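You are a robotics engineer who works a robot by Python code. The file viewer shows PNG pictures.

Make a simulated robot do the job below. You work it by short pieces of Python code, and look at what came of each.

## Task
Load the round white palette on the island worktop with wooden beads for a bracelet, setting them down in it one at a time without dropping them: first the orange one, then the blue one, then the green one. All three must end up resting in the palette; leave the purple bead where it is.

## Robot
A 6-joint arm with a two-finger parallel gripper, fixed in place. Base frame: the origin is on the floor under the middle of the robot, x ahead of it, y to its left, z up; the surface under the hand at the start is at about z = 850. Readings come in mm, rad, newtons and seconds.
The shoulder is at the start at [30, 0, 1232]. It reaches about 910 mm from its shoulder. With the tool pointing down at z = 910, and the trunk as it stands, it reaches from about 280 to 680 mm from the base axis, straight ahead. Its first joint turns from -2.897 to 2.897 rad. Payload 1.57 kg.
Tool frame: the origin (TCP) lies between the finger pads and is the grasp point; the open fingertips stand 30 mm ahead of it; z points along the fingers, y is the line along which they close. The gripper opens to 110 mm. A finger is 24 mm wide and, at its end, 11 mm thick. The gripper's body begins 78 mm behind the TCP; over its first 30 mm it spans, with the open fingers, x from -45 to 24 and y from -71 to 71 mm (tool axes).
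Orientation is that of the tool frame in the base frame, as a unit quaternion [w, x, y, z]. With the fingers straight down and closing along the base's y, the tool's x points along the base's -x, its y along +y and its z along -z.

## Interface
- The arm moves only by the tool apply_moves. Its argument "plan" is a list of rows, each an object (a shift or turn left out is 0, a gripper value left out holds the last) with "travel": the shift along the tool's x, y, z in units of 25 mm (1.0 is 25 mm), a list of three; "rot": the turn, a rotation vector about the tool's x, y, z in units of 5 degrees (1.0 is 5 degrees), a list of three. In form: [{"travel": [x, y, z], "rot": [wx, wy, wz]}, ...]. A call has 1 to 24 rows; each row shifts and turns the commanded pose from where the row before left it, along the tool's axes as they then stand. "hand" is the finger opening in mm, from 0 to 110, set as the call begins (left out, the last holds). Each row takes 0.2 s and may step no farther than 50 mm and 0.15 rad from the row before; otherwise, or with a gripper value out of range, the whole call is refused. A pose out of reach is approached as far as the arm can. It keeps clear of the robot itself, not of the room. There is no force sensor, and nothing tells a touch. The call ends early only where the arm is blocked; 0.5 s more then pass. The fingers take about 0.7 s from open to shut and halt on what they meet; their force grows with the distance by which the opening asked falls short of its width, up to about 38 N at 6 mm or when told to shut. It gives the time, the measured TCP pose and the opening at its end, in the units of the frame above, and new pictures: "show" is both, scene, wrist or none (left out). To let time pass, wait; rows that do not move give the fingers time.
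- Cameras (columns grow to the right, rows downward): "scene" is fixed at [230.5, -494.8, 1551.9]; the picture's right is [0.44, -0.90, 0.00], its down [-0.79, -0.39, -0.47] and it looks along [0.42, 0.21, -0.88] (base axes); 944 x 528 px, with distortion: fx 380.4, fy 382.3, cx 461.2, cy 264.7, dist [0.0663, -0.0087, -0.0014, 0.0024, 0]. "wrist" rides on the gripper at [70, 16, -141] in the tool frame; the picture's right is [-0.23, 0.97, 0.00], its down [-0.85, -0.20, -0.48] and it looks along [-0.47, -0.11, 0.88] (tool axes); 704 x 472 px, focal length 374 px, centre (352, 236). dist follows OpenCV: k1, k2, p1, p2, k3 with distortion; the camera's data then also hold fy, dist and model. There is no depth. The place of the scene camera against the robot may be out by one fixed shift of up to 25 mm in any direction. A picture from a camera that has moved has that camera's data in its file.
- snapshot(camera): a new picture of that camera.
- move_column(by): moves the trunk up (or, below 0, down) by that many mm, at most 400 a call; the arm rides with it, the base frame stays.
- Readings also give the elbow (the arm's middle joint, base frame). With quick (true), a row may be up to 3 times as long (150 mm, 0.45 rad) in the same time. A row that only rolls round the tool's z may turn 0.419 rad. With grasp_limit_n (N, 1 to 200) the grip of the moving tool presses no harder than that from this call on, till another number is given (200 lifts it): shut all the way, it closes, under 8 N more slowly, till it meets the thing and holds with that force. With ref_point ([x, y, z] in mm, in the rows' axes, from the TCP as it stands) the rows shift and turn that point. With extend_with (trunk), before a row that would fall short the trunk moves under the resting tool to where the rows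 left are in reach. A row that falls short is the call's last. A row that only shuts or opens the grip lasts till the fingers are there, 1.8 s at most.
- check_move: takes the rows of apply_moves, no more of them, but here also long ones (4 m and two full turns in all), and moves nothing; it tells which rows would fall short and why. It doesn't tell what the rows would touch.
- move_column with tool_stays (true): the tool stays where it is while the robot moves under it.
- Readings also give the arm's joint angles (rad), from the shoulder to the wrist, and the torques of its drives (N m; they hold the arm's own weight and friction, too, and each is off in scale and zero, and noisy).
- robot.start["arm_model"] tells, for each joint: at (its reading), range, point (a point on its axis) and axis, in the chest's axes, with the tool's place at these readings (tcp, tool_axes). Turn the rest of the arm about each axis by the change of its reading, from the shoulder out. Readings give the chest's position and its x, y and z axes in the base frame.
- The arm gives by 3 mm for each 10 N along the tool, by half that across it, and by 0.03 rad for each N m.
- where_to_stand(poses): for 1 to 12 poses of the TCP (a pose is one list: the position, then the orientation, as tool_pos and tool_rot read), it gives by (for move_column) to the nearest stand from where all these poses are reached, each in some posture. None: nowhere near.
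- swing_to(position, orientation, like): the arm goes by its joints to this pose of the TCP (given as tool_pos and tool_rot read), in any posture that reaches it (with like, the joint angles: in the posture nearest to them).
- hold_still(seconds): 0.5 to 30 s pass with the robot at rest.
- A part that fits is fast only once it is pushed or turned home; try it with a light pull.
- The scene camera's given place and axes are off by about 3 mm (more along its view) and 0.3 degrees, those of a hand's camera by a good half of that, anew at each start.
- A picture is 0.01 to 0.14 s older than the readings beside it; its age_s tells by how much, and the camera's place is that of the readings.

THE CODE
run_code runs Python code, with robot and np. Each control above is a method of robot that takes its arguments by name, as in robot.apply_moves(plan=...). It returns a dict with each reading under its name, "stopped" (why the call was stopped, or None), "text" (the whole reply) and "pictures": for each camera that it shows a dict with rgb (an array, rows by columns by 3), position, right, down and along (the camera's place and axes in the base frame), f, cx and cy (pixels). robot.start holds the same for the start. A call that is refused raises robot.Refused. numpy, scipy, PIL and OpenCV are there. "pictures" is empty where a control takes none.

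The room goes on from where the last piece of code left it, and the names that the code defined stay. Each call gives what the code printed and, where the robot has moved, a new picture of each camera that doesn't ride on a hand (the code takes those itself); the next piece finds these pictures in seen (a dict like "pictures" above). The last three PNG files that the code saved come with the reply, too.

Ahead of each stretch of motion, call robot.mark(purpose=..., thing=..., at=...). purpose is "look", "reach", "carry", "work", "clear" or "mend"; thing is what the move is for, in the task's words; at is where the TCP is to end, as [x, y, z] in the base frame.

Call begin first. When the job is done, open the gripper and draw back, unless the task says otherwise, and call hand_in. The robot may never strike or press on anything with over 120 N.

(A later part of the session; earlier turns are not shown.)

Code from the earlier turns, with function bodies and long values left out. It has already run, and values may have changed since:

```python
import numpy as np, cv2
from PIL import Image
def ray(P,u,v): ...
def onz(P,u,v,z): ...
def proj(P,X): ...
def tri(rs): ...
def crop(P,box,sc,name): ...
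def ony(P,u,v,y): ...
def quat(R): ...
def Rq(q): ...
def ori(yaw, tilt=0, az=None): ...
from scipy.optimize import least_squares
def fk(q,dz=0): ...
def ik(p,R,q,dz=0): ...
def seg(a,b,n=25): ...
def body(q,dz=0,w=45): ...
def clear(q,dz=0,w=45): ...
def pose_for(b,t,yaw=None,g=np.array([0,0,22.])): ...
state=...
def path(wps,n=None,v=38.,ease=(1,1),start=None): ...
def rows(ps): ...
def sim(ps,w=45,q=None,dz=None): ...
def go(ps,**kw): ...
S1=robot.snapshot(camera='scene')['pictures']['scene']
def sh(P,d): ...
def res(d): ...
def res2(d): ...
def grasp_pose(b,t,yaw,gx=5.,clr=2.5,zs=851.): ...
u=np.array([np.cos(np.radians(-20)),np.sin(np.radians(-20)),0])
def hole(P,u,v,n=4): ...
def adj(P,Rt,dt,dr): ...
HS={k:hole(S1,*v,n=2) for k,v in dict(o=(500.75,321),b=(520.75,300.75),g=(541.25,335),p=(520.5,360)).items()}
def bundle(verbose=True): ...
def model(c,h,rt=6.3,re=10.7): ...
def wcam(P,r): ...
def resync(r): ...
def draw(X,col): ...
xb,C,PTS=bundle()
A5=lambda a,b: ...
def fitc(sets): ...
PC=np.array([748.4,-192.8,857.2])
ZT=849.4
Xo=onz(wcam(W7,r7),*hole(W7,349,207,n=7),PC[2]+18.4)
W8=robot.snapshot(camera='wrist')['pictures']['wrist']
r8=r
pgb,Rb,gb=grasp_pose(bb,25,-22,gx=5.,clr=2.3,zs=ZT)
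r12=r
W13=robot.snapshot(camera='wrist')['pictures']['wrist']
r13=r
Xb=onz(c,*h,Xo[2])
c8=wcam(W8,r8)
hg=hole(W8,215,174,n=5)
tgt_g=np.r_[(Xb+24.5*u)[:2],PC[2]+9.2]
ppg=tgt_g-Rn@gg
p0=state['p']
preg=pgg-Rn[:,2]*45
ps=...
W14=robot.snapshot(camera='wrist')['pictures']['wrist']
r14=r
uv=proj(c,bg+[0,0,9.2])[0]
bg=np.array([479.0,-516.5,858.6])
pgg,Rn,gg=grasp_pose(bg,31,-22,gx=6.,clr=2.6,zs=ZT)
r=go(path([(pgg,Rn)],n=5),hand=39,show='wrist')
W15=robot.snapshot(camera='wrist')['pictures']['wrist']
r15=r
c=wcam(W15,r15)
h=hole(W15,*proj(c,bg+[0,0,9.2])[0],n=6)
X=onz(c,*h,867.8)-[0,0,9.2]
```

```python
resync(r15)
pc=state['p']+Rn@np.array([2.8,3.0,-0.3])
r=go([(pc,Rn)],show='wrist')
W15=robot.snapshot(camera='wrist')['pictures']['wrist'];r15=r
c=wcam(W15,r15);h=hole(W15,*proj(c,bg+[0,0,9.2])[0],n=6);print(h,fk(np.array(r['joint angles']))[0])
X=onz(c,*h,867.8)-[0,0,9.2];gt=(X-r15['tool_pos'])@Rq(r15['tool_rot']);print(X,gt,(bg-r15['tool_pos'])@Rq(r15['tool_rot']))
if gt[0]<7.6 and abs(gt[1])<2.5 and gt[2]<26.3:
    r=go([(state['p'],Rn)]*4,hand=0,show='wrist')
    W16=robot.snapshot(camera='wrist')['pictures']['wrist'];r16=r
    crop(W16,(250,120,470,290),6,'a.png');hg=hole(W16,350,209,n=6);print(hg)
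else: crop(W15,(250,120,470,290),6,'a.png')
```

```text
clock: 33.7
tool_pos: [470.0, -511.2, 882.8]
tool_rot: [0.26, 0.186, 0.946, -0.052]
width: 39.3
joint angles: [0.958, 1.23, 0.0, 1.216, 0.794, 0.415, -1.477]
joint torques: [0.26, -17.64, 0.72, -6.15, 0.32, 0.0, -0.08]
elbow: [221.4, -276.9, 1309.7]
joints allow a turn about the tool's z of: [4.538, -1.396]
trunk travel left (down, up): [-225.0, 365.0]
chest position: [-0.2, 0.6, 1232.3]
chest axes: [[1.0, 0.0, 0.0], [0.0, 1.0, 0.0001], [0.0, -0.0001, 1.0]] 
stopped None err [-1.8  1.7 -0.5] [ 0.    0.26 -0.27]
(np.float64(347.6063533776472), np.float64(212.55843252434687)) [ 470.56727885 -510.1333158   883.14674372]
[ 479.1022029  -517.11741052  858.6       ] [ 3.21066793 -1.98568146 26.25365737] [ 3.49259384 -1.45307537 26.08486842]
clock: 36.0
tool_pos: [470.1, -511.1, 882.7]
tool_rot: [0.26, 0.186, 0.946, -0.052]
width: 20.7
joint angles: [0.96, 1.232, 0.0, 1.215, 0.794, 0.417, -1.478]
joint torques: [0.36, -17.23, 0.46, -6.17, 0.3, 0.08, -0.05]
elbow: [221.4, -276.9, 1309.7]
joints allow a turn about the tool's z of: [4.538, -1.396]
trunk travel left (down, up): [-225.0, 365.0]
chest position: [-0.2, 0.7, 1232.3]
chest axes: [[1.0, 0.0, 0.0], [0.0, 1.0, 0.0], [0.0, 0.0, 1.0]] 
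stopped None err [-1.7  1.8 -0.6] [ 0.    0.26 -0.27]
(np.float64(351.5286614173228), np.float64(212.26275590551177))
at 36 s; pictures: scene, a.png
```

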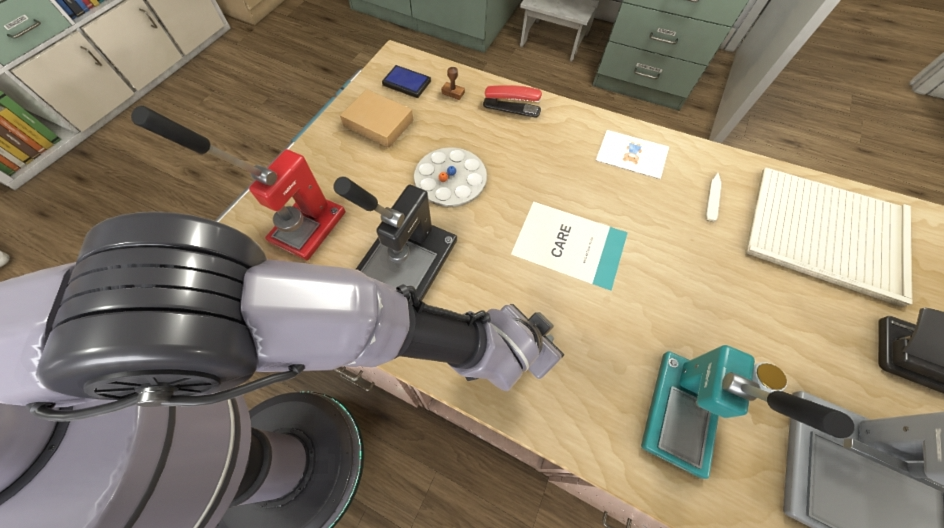

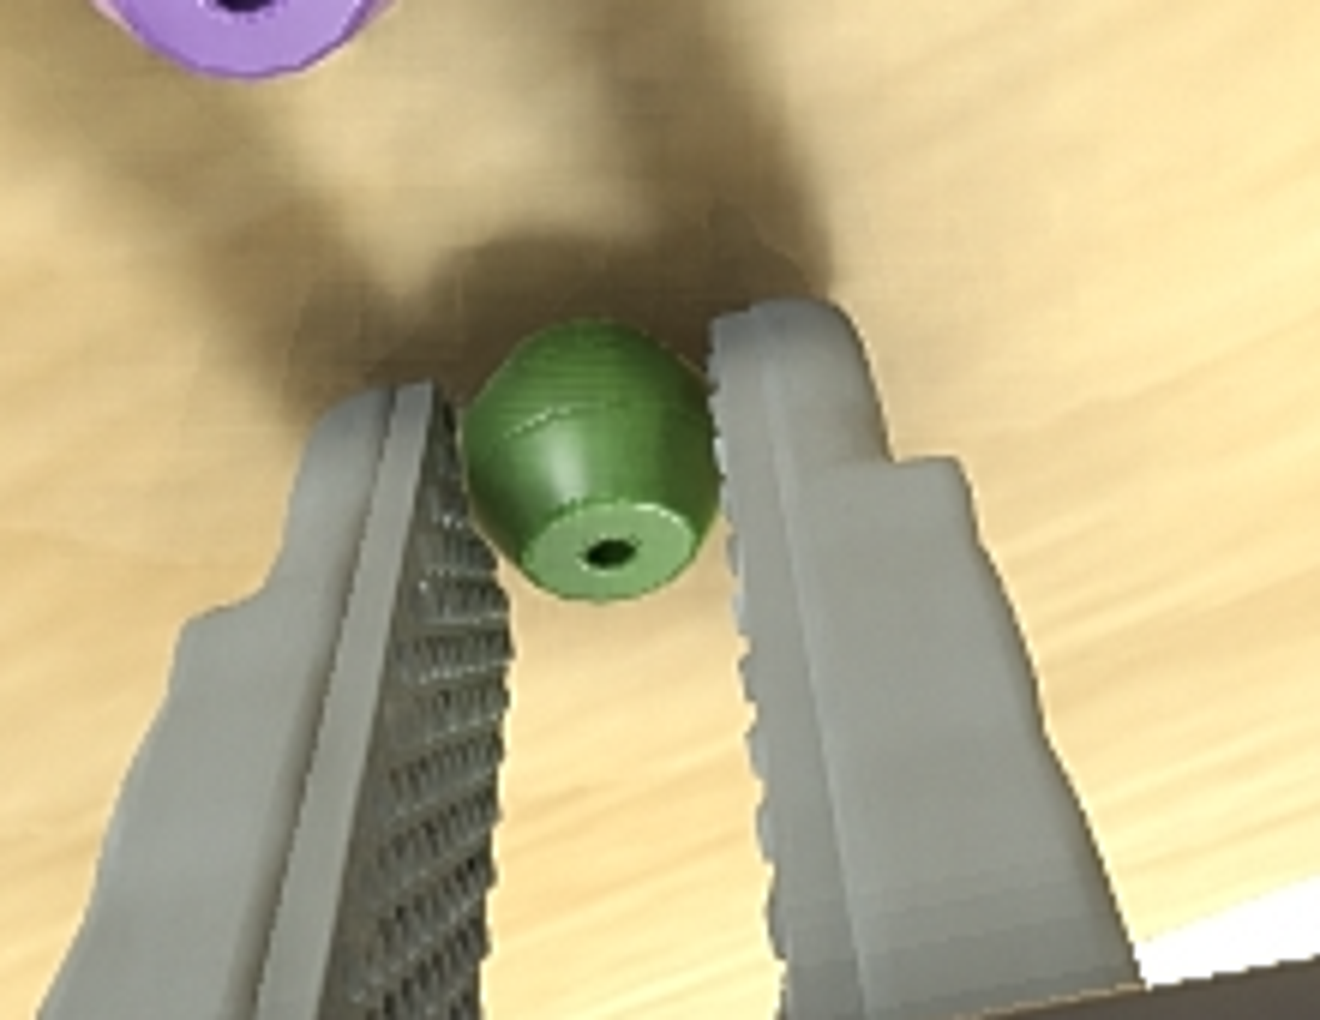

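```python
gg=np.array([3.2,0,26.2]);tgt_g=np.array([777.6,-200.6,866.4])
ppg=tgt_g-Rn@gg;hov=ppg+[1.5,-.5,33];print(ppg)
resync(r16);p0=state['p']
ps=path([(p0+[8,0,42],Rn),([570,-460,1000],Rn),([680,-335,1028],Rn),([746,-222,1000],Rn),(hov+[0,0,22],Rn),(hov,Rn)],v=35)
sim(ps,22);ck=robot.check_move(plan=rows(ps))['text'];print(len(ps),ck)
if 'every row is in reach' in ck:
    q=state['q'];mn=999
    for p,R in ps:
        q,e=ik(p,R,q);mn=min(mn,clear(q,0,22)[0][0])
    if mn>20:
        robot.mark(purpose='carry',thing='green bead',at=ppg.round().tolist())
        r=go(ps,show='both')
        W17=robot.snapshot(camera='wrist')['pictures']['wrist'];r17=r
        crop(W17,(190,10,520,290),4,'a.png')
        print(hole(W17,351,212,n=6),fk(np.array(r['joint angles']))[0])
        c=wcam(W17,r17)
        for X in (Xo,Xb): h=hole(W17,*proj(c,X)[0],n=6);print(h,onz(c,*h,Xo[2]))
```

```text
[ 767.63178871 -196.57258121  890.50590512]
[ 471. -511.  893.] [ 0.96  1.21  0.    1.22  0.78  0.43 -1.47] 0.0 [(150, 'fore', 'blkH'), (169, 'palm', 'teal')]
[ 475. -511.  915.] [ 0.95  1.17  0.    1.24  0.71  0.45 -1.4 ] 0.0 [(151, 'fore', 'blkH'), (167, 'palm', 'teal')]
[ 487. -509.  941.] [ 0.94  1.12  0.    1.23  0.62  0.48 -1.3 ] 0.0 [(148, 'fore', 'blkH'), (167, 'palm', 'teal')]
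[ 510. -498.  964.] [ 0.89  1.09  0.    1.22  0.52  0.5  -1.17] 0.0 [(137, 'fore', 'blkH'), (175, 'palm', 'blkC')]
[ 538. -482.  984.] [ 0.84  1.07  0.    1.19  0.42  0.52 -1.03] 0.0 [(121, 'fore', 'blkH'), (163, 'wrist', 'blkH')]
[ 564. -464.  998.] [ 0.78  1.06  0.    1.16  0.33  0.53 -0.91] 0.0 [(105, 'fore', 'blkH'), (147, 'wrist', 'blkH')]
[ 587. -446. 1007.] [ 0.74  1.06  0.    1.13  0.26  0.54 -0.81] 0.0 [(91, 'fore', 'blkH'), (129, 'cam', 'blkH')]
[ 610. -423. 1014.] [ 0.68  1.05  0.    1.12  0.2   0.55 -0.7 ] 0.0 [(77, 'fore', 'blkH'), (108, 'cam', 'blkH')]
[ 632. -398. 1021.] [ 0.63  1.05  0.    1.1   0.13  0.55 -0.59] 0.0 [(66, 'fore', 'blkH'), (88, 'cam', 'blkH')]
[ 654. -371. 1026.] [ 0.57  1.05  0.    1.08  0.06  0.56 -0.48] 0.0 [(57, 'fore', 'blkH'), (73, 'cam', 'blkH')]
[ 674. -343. 1028.] [ 0.51  1.06  0.    1.06 -0.    0.57 -0.38] 0.0 [(53, 'fore', 'blkH'), (67, 'cam', 'blkH')]
[ 692. -316. 1027.] [ 0.46  1.07  0.    1.04 -0.07  0.58 -0.28] 0.0 [(52, 'fore', 'blkH'), (68, 'cam', 'blkH')]
[ 710. -284. 1022.] [ 0.4   1.09  0.    1.01 -0.13  0.58 -0.18] 0.0 [(54, 'fore', 'blkH'), (76, 'cam', 'blkH')]
[ 726. -254. 1014.] [ 0.34  1.12  0.    0.98 -0.19  0.58 -0.08] 0.0 [(60, 'fore', 'blkH'), (84, 'cam', 'blkC')]
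[ 741. -229. 1004.] [ 0.3   1.16  0.    0.93 -0.24  0.6  -0.  ] 0.0 [(65, 'fore', 'blkH'), (86, 'cam', 'blkC')]
[ 756. -211.  987.] [ 0.26  1.23  0.    0.83 -0.28  0.63  0.04] 0.0 [(65, 'fore', 'blkH'), (67, 'upper', 'redH')]
[ 768. -198.  955.] [ 0.24  1.34  0.    0.71 -0.31  0.65  0.07] 0.0 [(39, 'upper', 'redH'), (48, 'fore', 'redH')]
[ 769. -197.  934.] [ 0.24  1.39  0.    0.66 -0.31  0.64  0.08] 0.0 [(31, 'upper', 'redH'), (40, 'fore', 'redH')]
[ 769. -197.  924.] [ 0.24  1.42  0.    0.64 -0.31  0.64  0.09] 0.0 [(28, 'upper', 'redH'), (38, 'fore', 'redH')]
19 every row is in reach
clock: 40.2
tool_pos: [769.1, -196.3, 921.5]
tool_rot: [0.265, 0.181, 0.946, -0.052]
width: 20.7
joint angles: [0.236, 1.414, 0.0, 0.656, -0.311, 0.62, 0.094]
joint torques: [0.6, -19.14, 0.77, -7.6, 0.06, -0.75, 0.01]
elbow: [362.3, -80.4, 1248.4]
joints allow a turn about the tool's z of: [2.793, -2.967]
trunk travel left (down, up): [-225.0, 365.0]
chest position: [-0.2, 0.7, 1232.3]
chest axes: [[1.0, 0.0, 0.0], [0.0, 1.0, 0.0], [0.0, 0.0, 1.0]] 
stopped None err [-0.   0.8 -2. ] [-0.25 -0.25  0.3 ]
(np.float64(351.58195742987874), np.float64(212.2859558384723)) [ 769.38678673 -196.17504249  921.72269464]
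(np.float64(305.52951118044723), np.float64(74.44877795111805)) [ 728.8469755 -183.491716   875.6      ]
(np.float64(326.22515913810133), np.float64(124.97247846955104)) [ 754.57052125 -192.46502825  875.6       ]
at 40 s; pictures: scene, a.png
```

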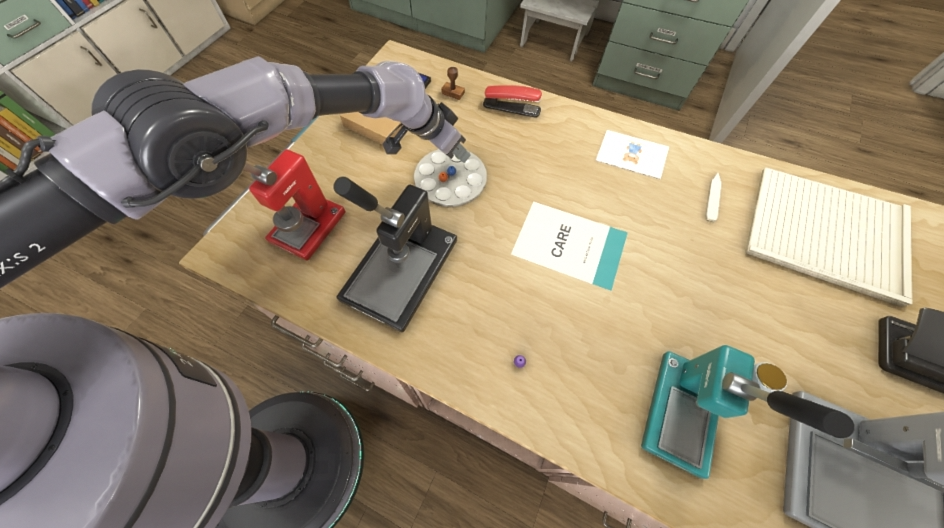

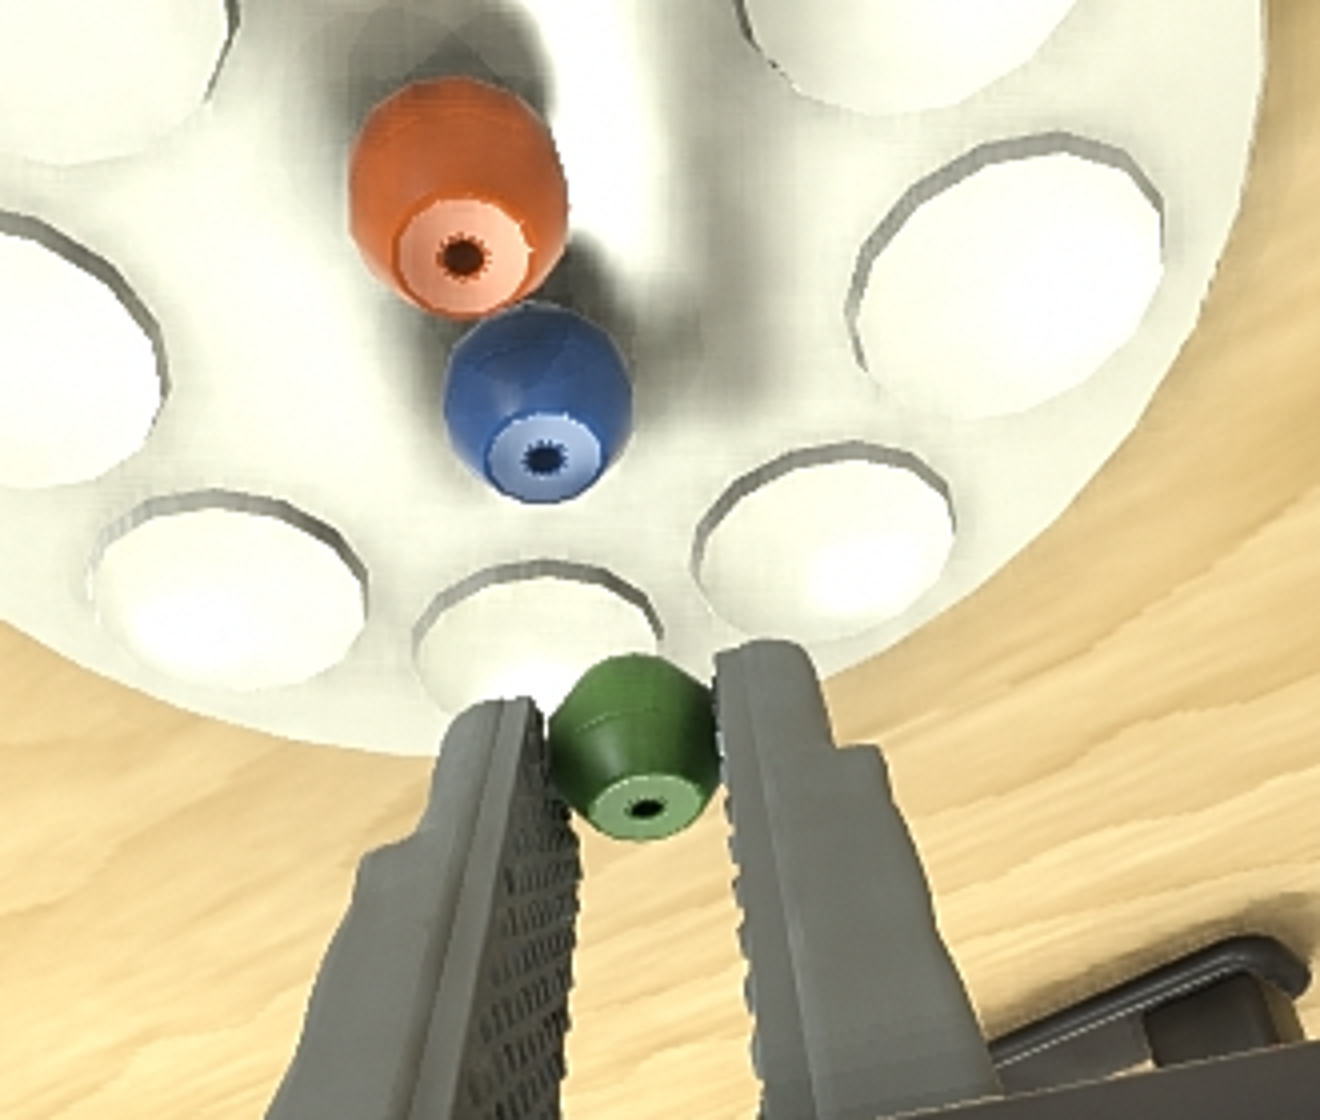

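```python
wl={}
for n,L in dict(mid=[(413,640),(437,598),(487,568),(545,559),(600,567),(645,597),(664,630)],right=[(692,560),(700,520),(735,475),(790,448),(855,440),(912,451),(948,482)],left=[(100,530),(150,497),(215,488),(280,500),(335,530),(368,580)]).items():
    Pp=np.array([onz(c,*A5(*x),857.2) for x in L])
    f=least_squares(lambda k:np.linalg.norm(Pp[:,:2]-k[:2],axis=1)-k[2],[790,-210,19]);wl[n]=f.x;print(n,f.x.round(1))
Xb=np.array([754.5,-192.4,875.6])
for az in (-35,-28,-20,-12,-5):
    t=Xb[:2]+25*np.array([np.cos(np.radians(az)),np.sin(np.radians(az))])
    lo=t-5.6*np.array([np.cos(np.radians(-22)),np.sin(np.radians(-22))]);yv=Rn[:2,1]
    print(az,t.round(1),{n:round(np.linalg.norm(t-k[:2])-k[2],1) for n,k in wl.items()},'fingers',[round(min(np.linalg.norm(lo+s*27*yv-k[:2])-k[2] for k in wl.values()),1) for s in (1,-1)])
```

```text
mid [ 798.1 -223.9   18.8]
right [ 806.  -179.8   18.8]
left [-67605.5  98762.7 120308.1]
-35 [ 775.  -206.7] {'mid': np.float64(10.1), 'right': np.float64(22.3), 'left': np.float64(-13.3)} fingers [np.float64(-32.9), np.float64(-3.2)]
-28 [ 776.6 -204.1] {'mid': np.float64(10.5), 'right': np.float64(19.4), 'left': np.float64(-14.6)} fingers [np.float64(-34.1), np.float64(-4.4)]
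-20 [ 778. -201.] {'mid': np.float64(11.8), 'right': np.float64(16.3), 'left': np.float64(-16.4)} fingers [np.float64(-35.9), np.float64(-6.2)]
-12 [ 779.  -197.6] {'mid': np.float64(13.8), 'right': np.float64(13.6), 'left': np.float64(-18.6)} fingers [np.float64(-38.1), np.float64(-8.4)]
-5 [ 779.4 -194.6] {'mid': np.float64(16.0), 'right': np.float64(11.6), 'left': np.float64(-20.8)} fingers [np.float64(-40.3), np.float64(-10.6)]
at 40 s; pictures: none, as the robot has not moved
```

```python
resync(r17);p0=state['p'].copy()
ppg=np.array([768.5,-195.4,890.8]);d=ppg-p0
robot.mark(purpose='carry',thing='green bead',at=ppg.round().tolist())
r=go([(p0+d*f,Rn) for f in (.25,.55,.8,.93,1)],show='wrist')
W18=robot.snapshot(camera='wrist')['pictures']['wrist'];r18=r
crop(W18,(220,70,480,300),5,'a.png');print(hole(W18,351,212,n=6),fk(np.array(r['joint angles']))[0])
c=wcam(W18,r18)
for X in (Xo,Xb): h=hole(W18,*proj(c,X)[0],n=6);print(h,onz(c,*h,Xo[2]))
print(onz(c,*hole(W18,351,212,n=6),Xo[2]))
```

```text
clock: 41.7
tool_pos: [770.1, -196.1, 892.0]
tool_rot: [0.265, 0.181, 0.946, -0.052]
width: 20.7
joint angles: [0.236, 1.494, 0.0, 0.585, -0.309, 0.609, 0.099]
joint torques: [0.09, -18.33, 0.75, -7.03, 0.05, -0.55, 0.0]
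elbow: [366.3, -80.2, 1219.6]
joints allow a turn about the tool's z of: [2.793, -2.967]
trunk travel left (down, up): [-225.0, 365.0]
chest position: [-0.3, 0.7, 1232.3]
chest axes: [[1.0, 0.0, 0.0001], [0.0, 1.0, 0.0], [-0.0001, 0.0, 1.0]] 
stopped None err [ 1.6 -0.7  1.2] [-0.25 -0.25  0.3 ]
(np.float64(351.5624452677669), np.float64(212.28073425395758)) [ 768.75271728 -195.83330965  891.50196714]
(np.float64(312.2333955402431), np.float64(130.9821992535171)) [ 728.2665321  -183.48984344  875.6       ]
(np.float64(333.62603437301084), np.float64(177.8872268194356)) [ 753.85673381 -192.54020054  875.6       ]
[ 779.95258571 -200.71214769  875.6       ]
at 42 s; pictures: scene, a.png
```

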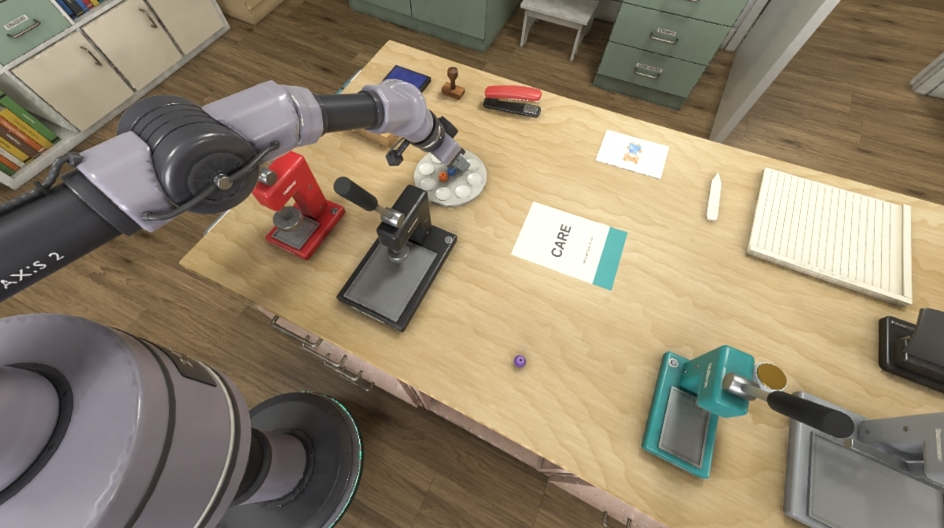

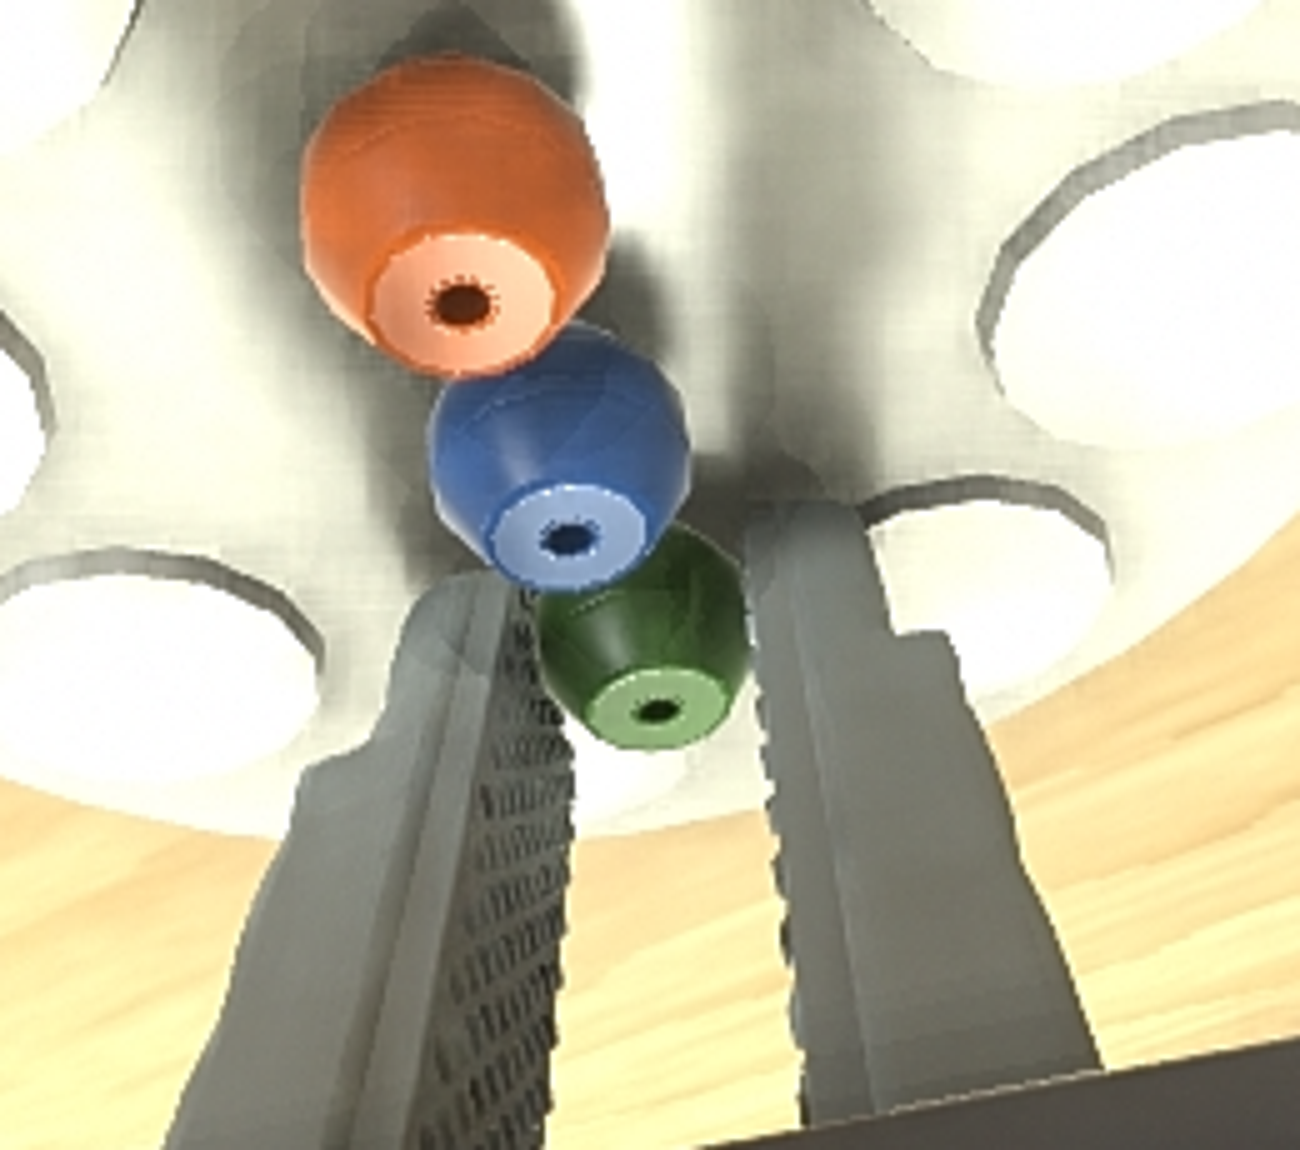

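```python
robot.mark(purpose='clear',thing='green bead',at=np.round(r18['tool_pos']).tolist())
r=go([(state['p'],Rn)]*3,hand=31,show='wrist')
W19=robot.snapshot(camera='wrist')['pictures']['wrist'];r19=r
crop(W19,(220,70,480,300),5,'a.png');print(hole(W19,351,212,n=6))
resync(r19);p0=state['p']
ps=path([(p0+[-2,0,45],Rn),(p0+[-32,10,135],Rn)],v=30)
sim(ps,31);print(robot.check_move(plan=rows(ps))['text'])
```

```text
clock: 42.8
tool_pos: [770.3, -196.0, 892.0]
tool_rot: [0.261, 0.181, 0.947, -0.055]
width: 30.8
joint angles: [0.234, 1.503, 0.0, 0.564, -0.321, 0.632, 0.096]
joint torques: [0.4, -19.16, 0.62, -7.69, 0.0, -0.66, -0.02]
elbow: [365.2, -80.7, 1218.1]
joints allow a turn about the tool's z of: [2.793, -2.967]
trunk travel left (down, up): [-225.0, 365.0]
chest position: [-0.2, 0.7, 1232.3]
chest axes: [[1.0, 0.0, 0.0], [0.0, 1.0, 0.0], [0.0, 0.0, 1.0]] 
stopped None err [ 1.8 -0.6  1.2] [-0.49  0.28  0.21]
(np.float64(351.18458304134543), np.float64(212.20084092501753))
[ 770. -196.  901.] [ 0.24  1.49  0.    0.57 -0.31  0.64  0.09] 0.0 [(23, 'upper', 'redH'), (33, 'fore', 'redH')]
[ 769. -196.  919.] [ 0.24  1.43  0.    0.63 -0.31  0.64  0.09] 0.0 [(27, 'upper', 'redH'), (37, 'fore', 'redH')]
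[ 767. -196.  948.] [ 0.24  1.35  0.    0.72 -0.31  0.64  0.09] 0.0 [(37, 'upper', 'redH'), (46, 'fore', 'redH')]
[ 761. -194.  975.] [ 0.24  1.26  0.    0.82 -0.31  0.62  0.1 ] 0.0 [(54, 'upper', 'redH'), (59, 'fore', 'redH')]
[ 751. -190. 1002.] [ 0.23  1.16  0.    0.93 -0.31  0.6   0.11] 0.0 [(76, 'fore', 'redH'), (76, 'upper', 'redH')]
[ 742. -187. 1019.] [ 0.23  1.1   0.    1.01 -0.31  0.59  0.12] 0.0 [(86, 'fore', 'redH'), (92, 'upper', 'redH')]
[ 738. -186. 1027.] [ 0.23  1.07  0.    1.04 -0.31  0.58  0.12] 0.0 [(91, 'fore', 'redH'), (99, 'upper', 'redH')]
every row is in reach
at 43 s; pictures: scene, a.png
```

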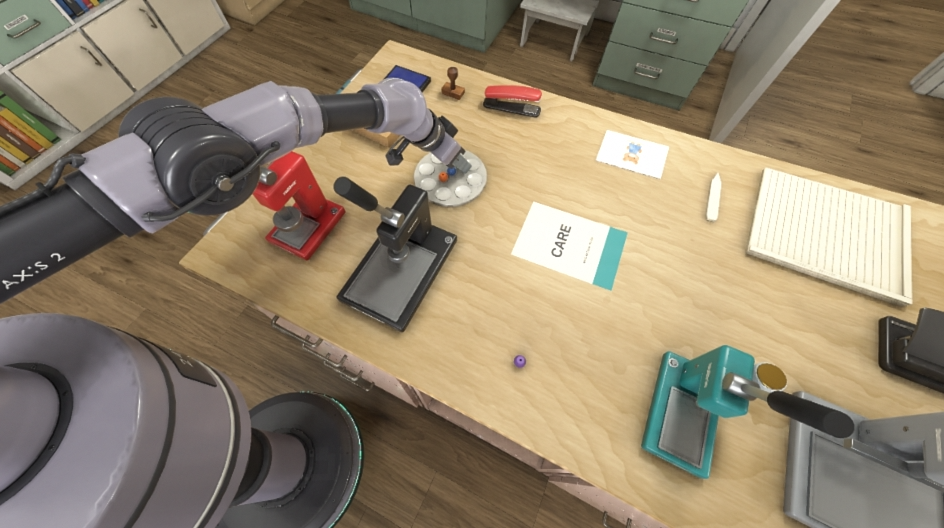

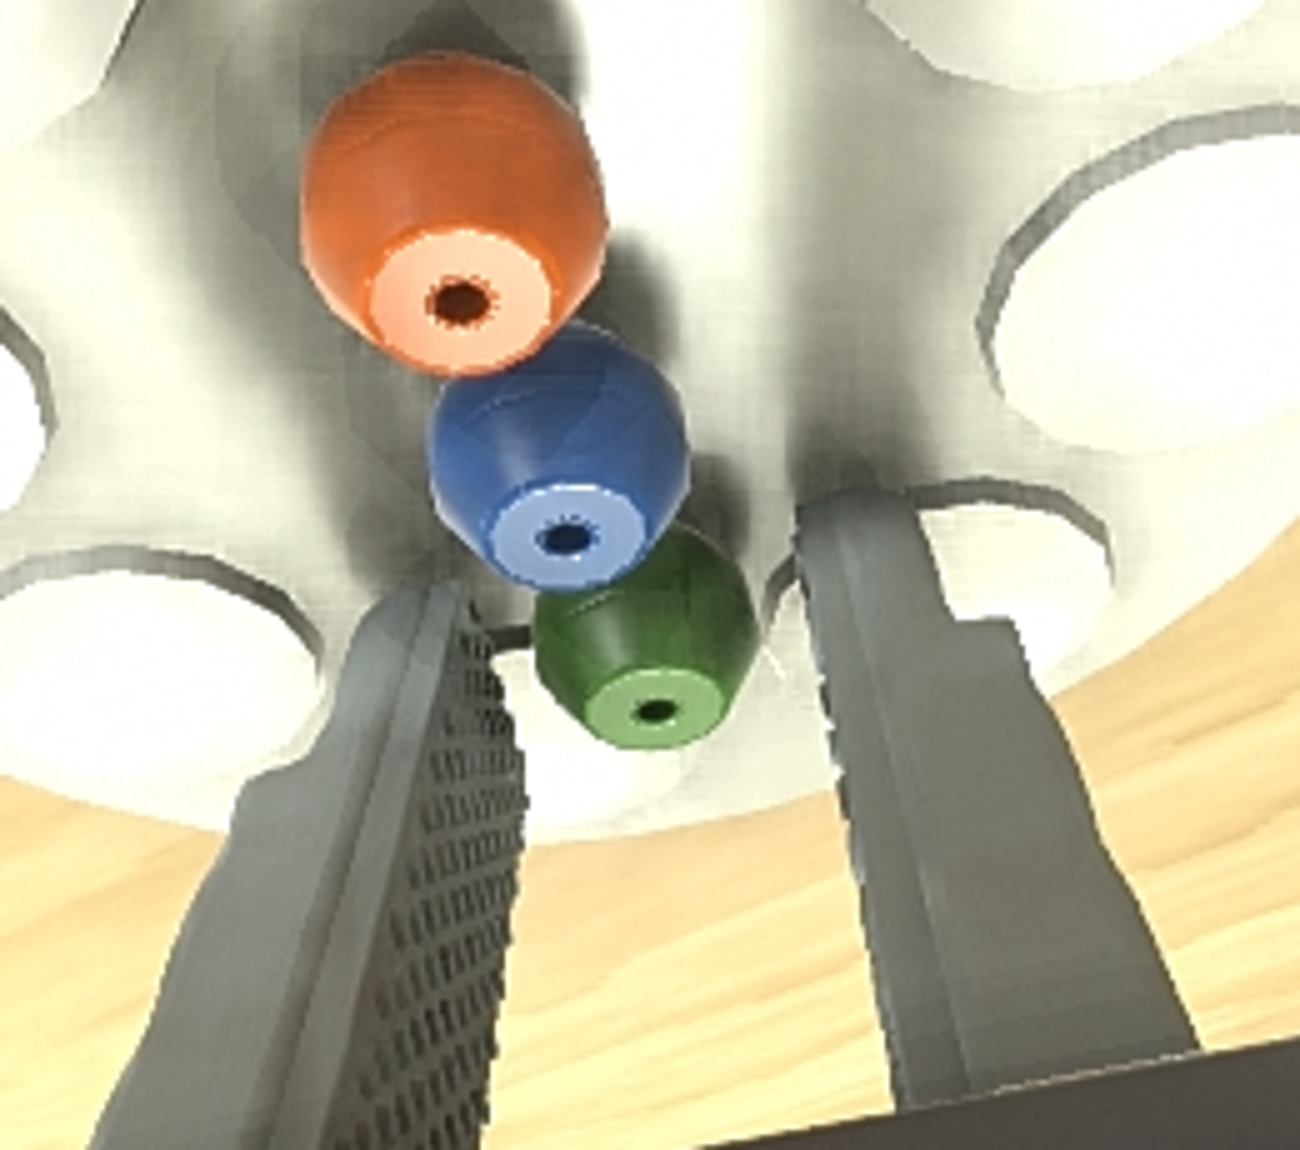

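```python
robot.mark(purpose='clear',thing='palette',at=ps[-1][0].round().tolist())
r=go(ps,show='both')
W20=robot.snapshot(camera='wrist')['pictures']['wrist'];S20=robot.snapshot(camera='scene')['pictures']['scene']
crop(W20,(0,0,704,472),2,'a.png')
A=Image.fromarray(S1['rgb']).crop((120,90,580,390)).resize((920,600),Image.BICUBIC);B=Image.fromarray(S20['rgb']).crop((120,90,580,390)).resize((920,600),Image.BICUBIC)
im=Image.new('RGB',(920,1200));im.paste(A,(0,0));im.paste(B,(0,600));im.save('b.png')
crop(S20,(400,135,500,220),10,'c.png')
print(hole(S20,520.5,360,n=2),HS['p'])
```

```text
clock: 44.7
tool_pos: [736.4, -186.3, 1025.9]
tool_rot: [0.261, 0.186, 0.946, -0.053]
width: 30.8
joint angles: [0.23, 1.059, 0.0, 1.058, -0.323, 0.578, 0.141]
joint torques: [0.68, -17.96, 0.66, -7.56, 0.05, -0.56, -0.08]
elbow: [338.7, -74.6, 1365.9]
joints allow a turn about the tool's z of: [2.793, -3.142]
trunk travel left (down, up): [-225.0, 365.0]
chest position: [-0.1, 0.7, 1232.3]
chest axes: [[1.0, 0.0, -0.0001], [0.0, 1.0, 0.0], [0.0001, 0.0, 1.0]] 
stopped None err [-1.9 -0.3 -1.1] [-0.13  0.18 -0.3 ]
(np.float64(520.8328964613369), np.float64(360.04259501965925)) (np.float64(520.836747759283), np.float64(360.0416133162612))
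at 45 s; pictures: scene, a.png, b.png, c.png
```

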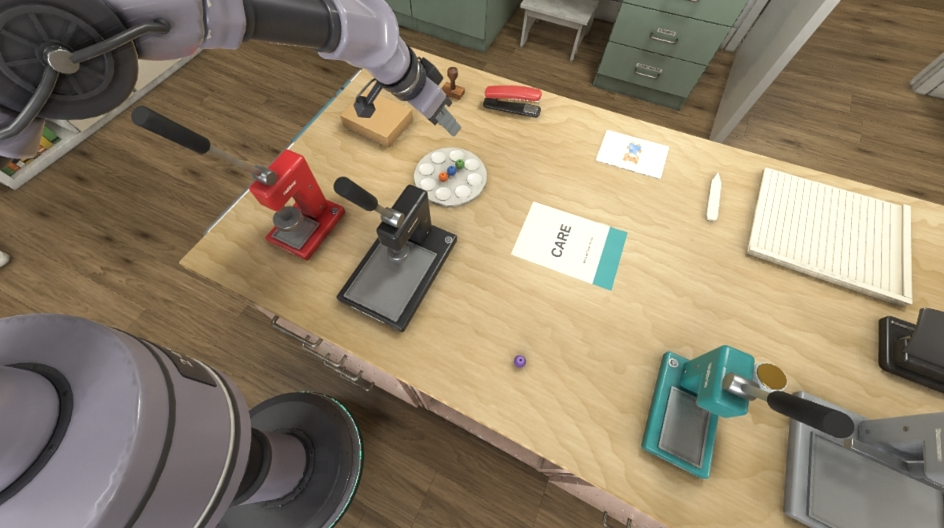

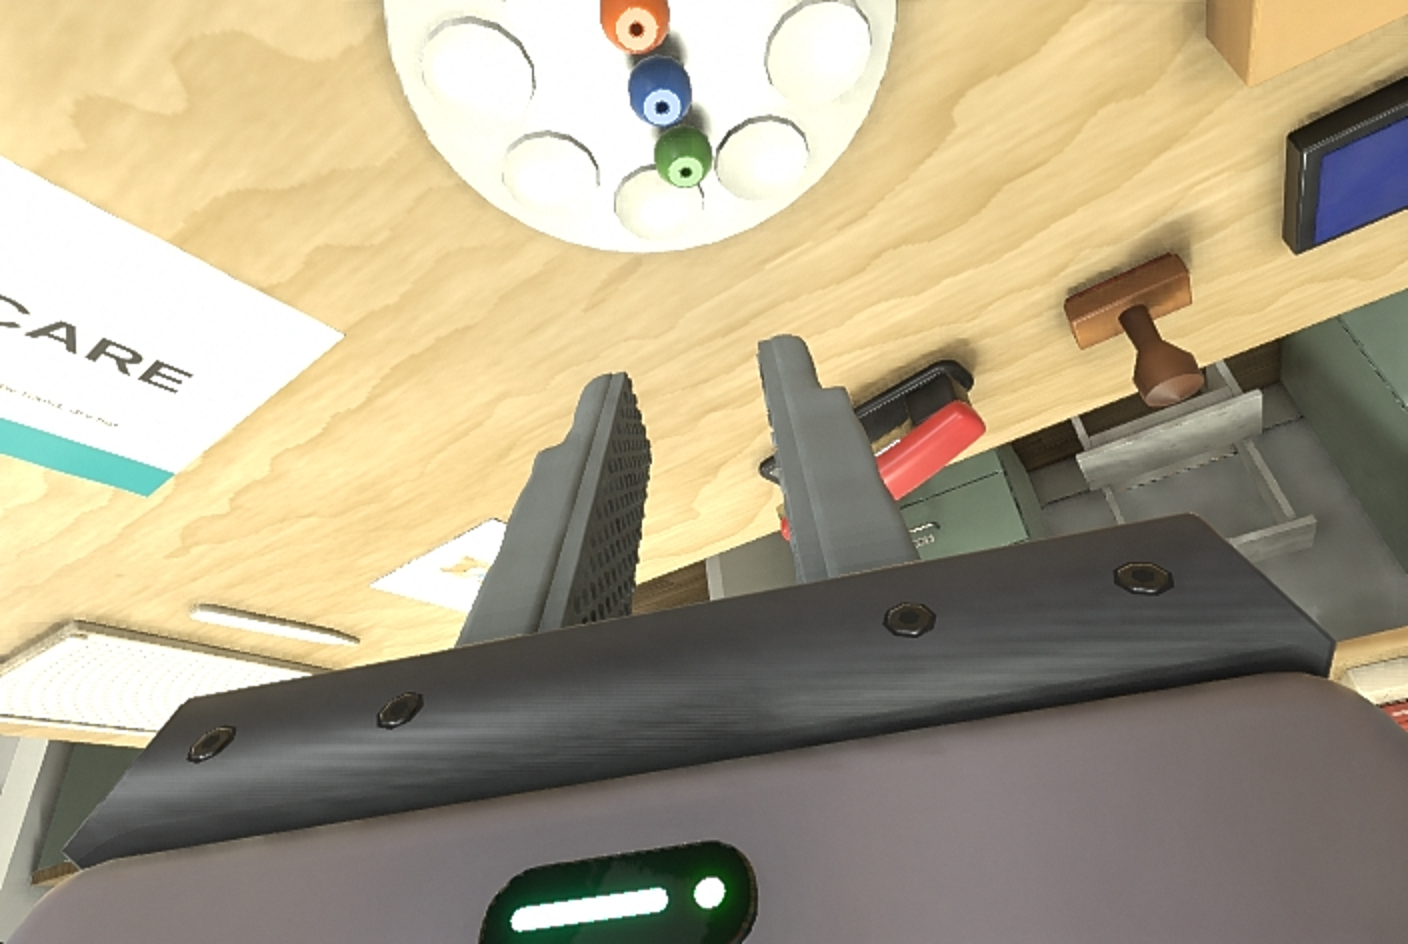

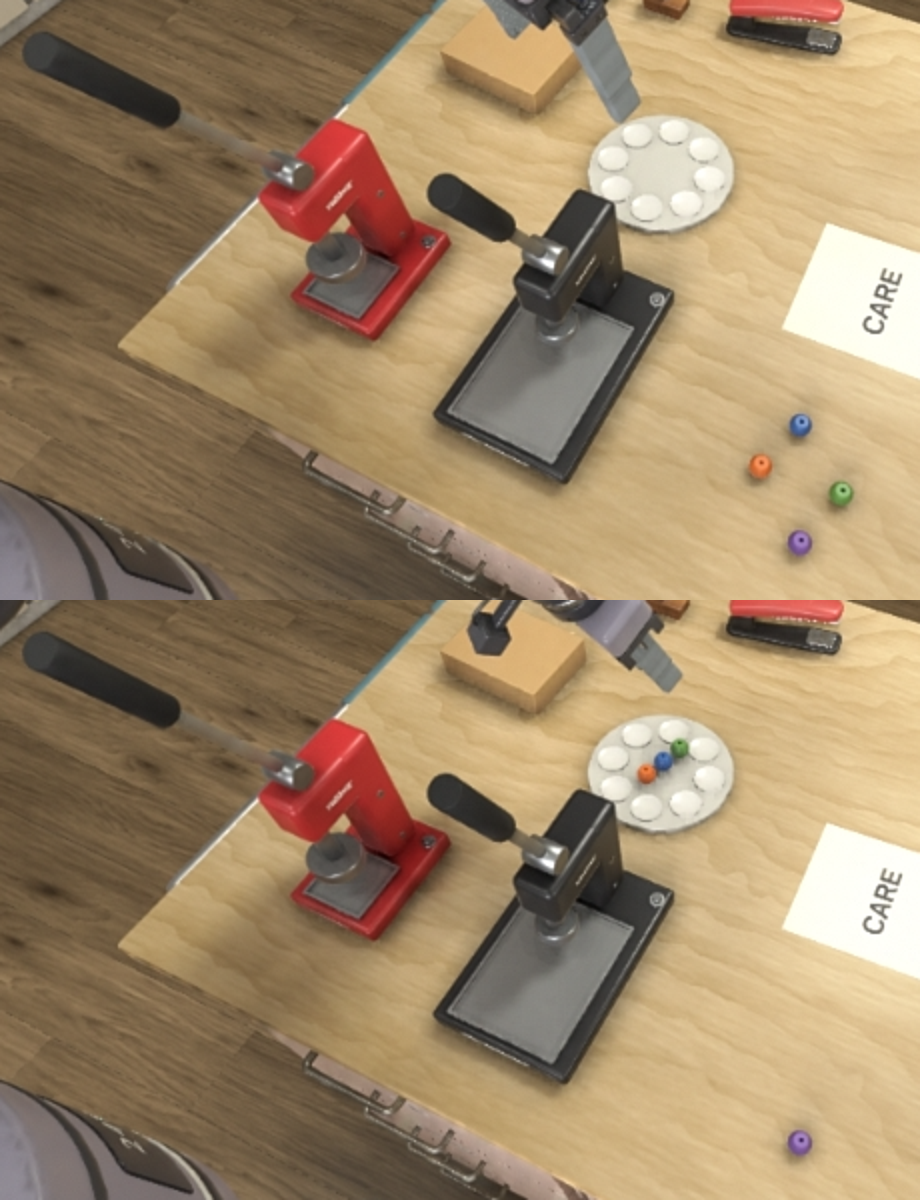

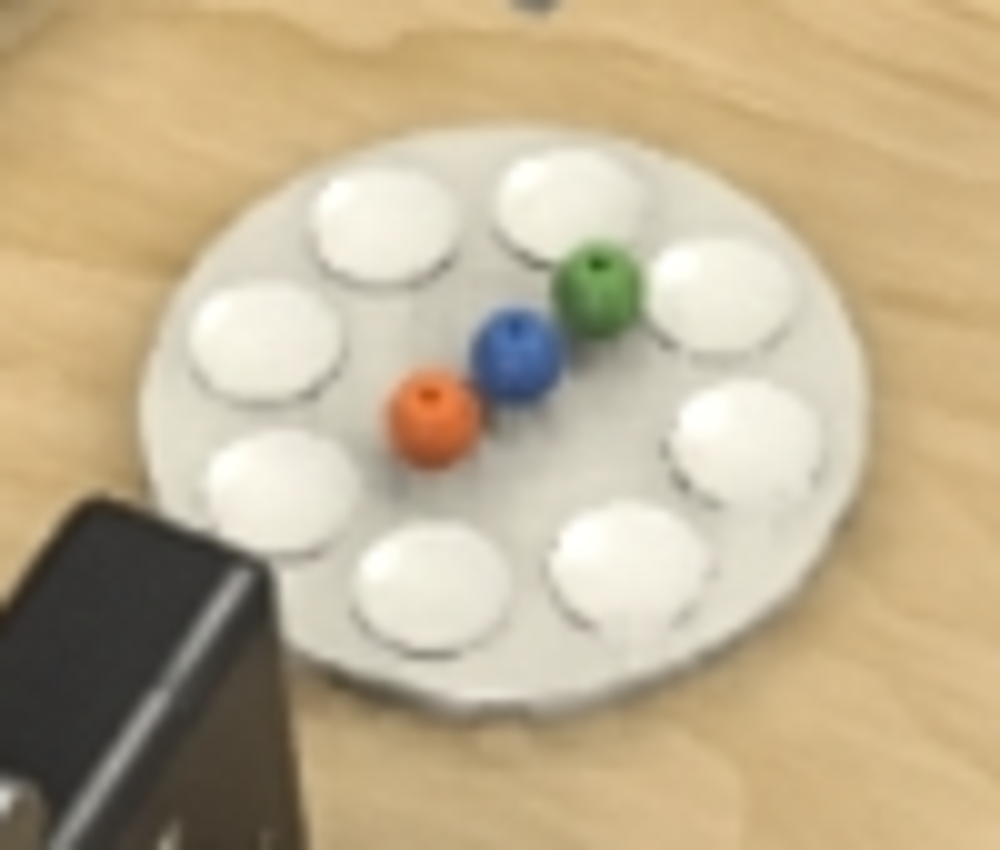

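Request:
hand_in()

```text
Handed in.
```

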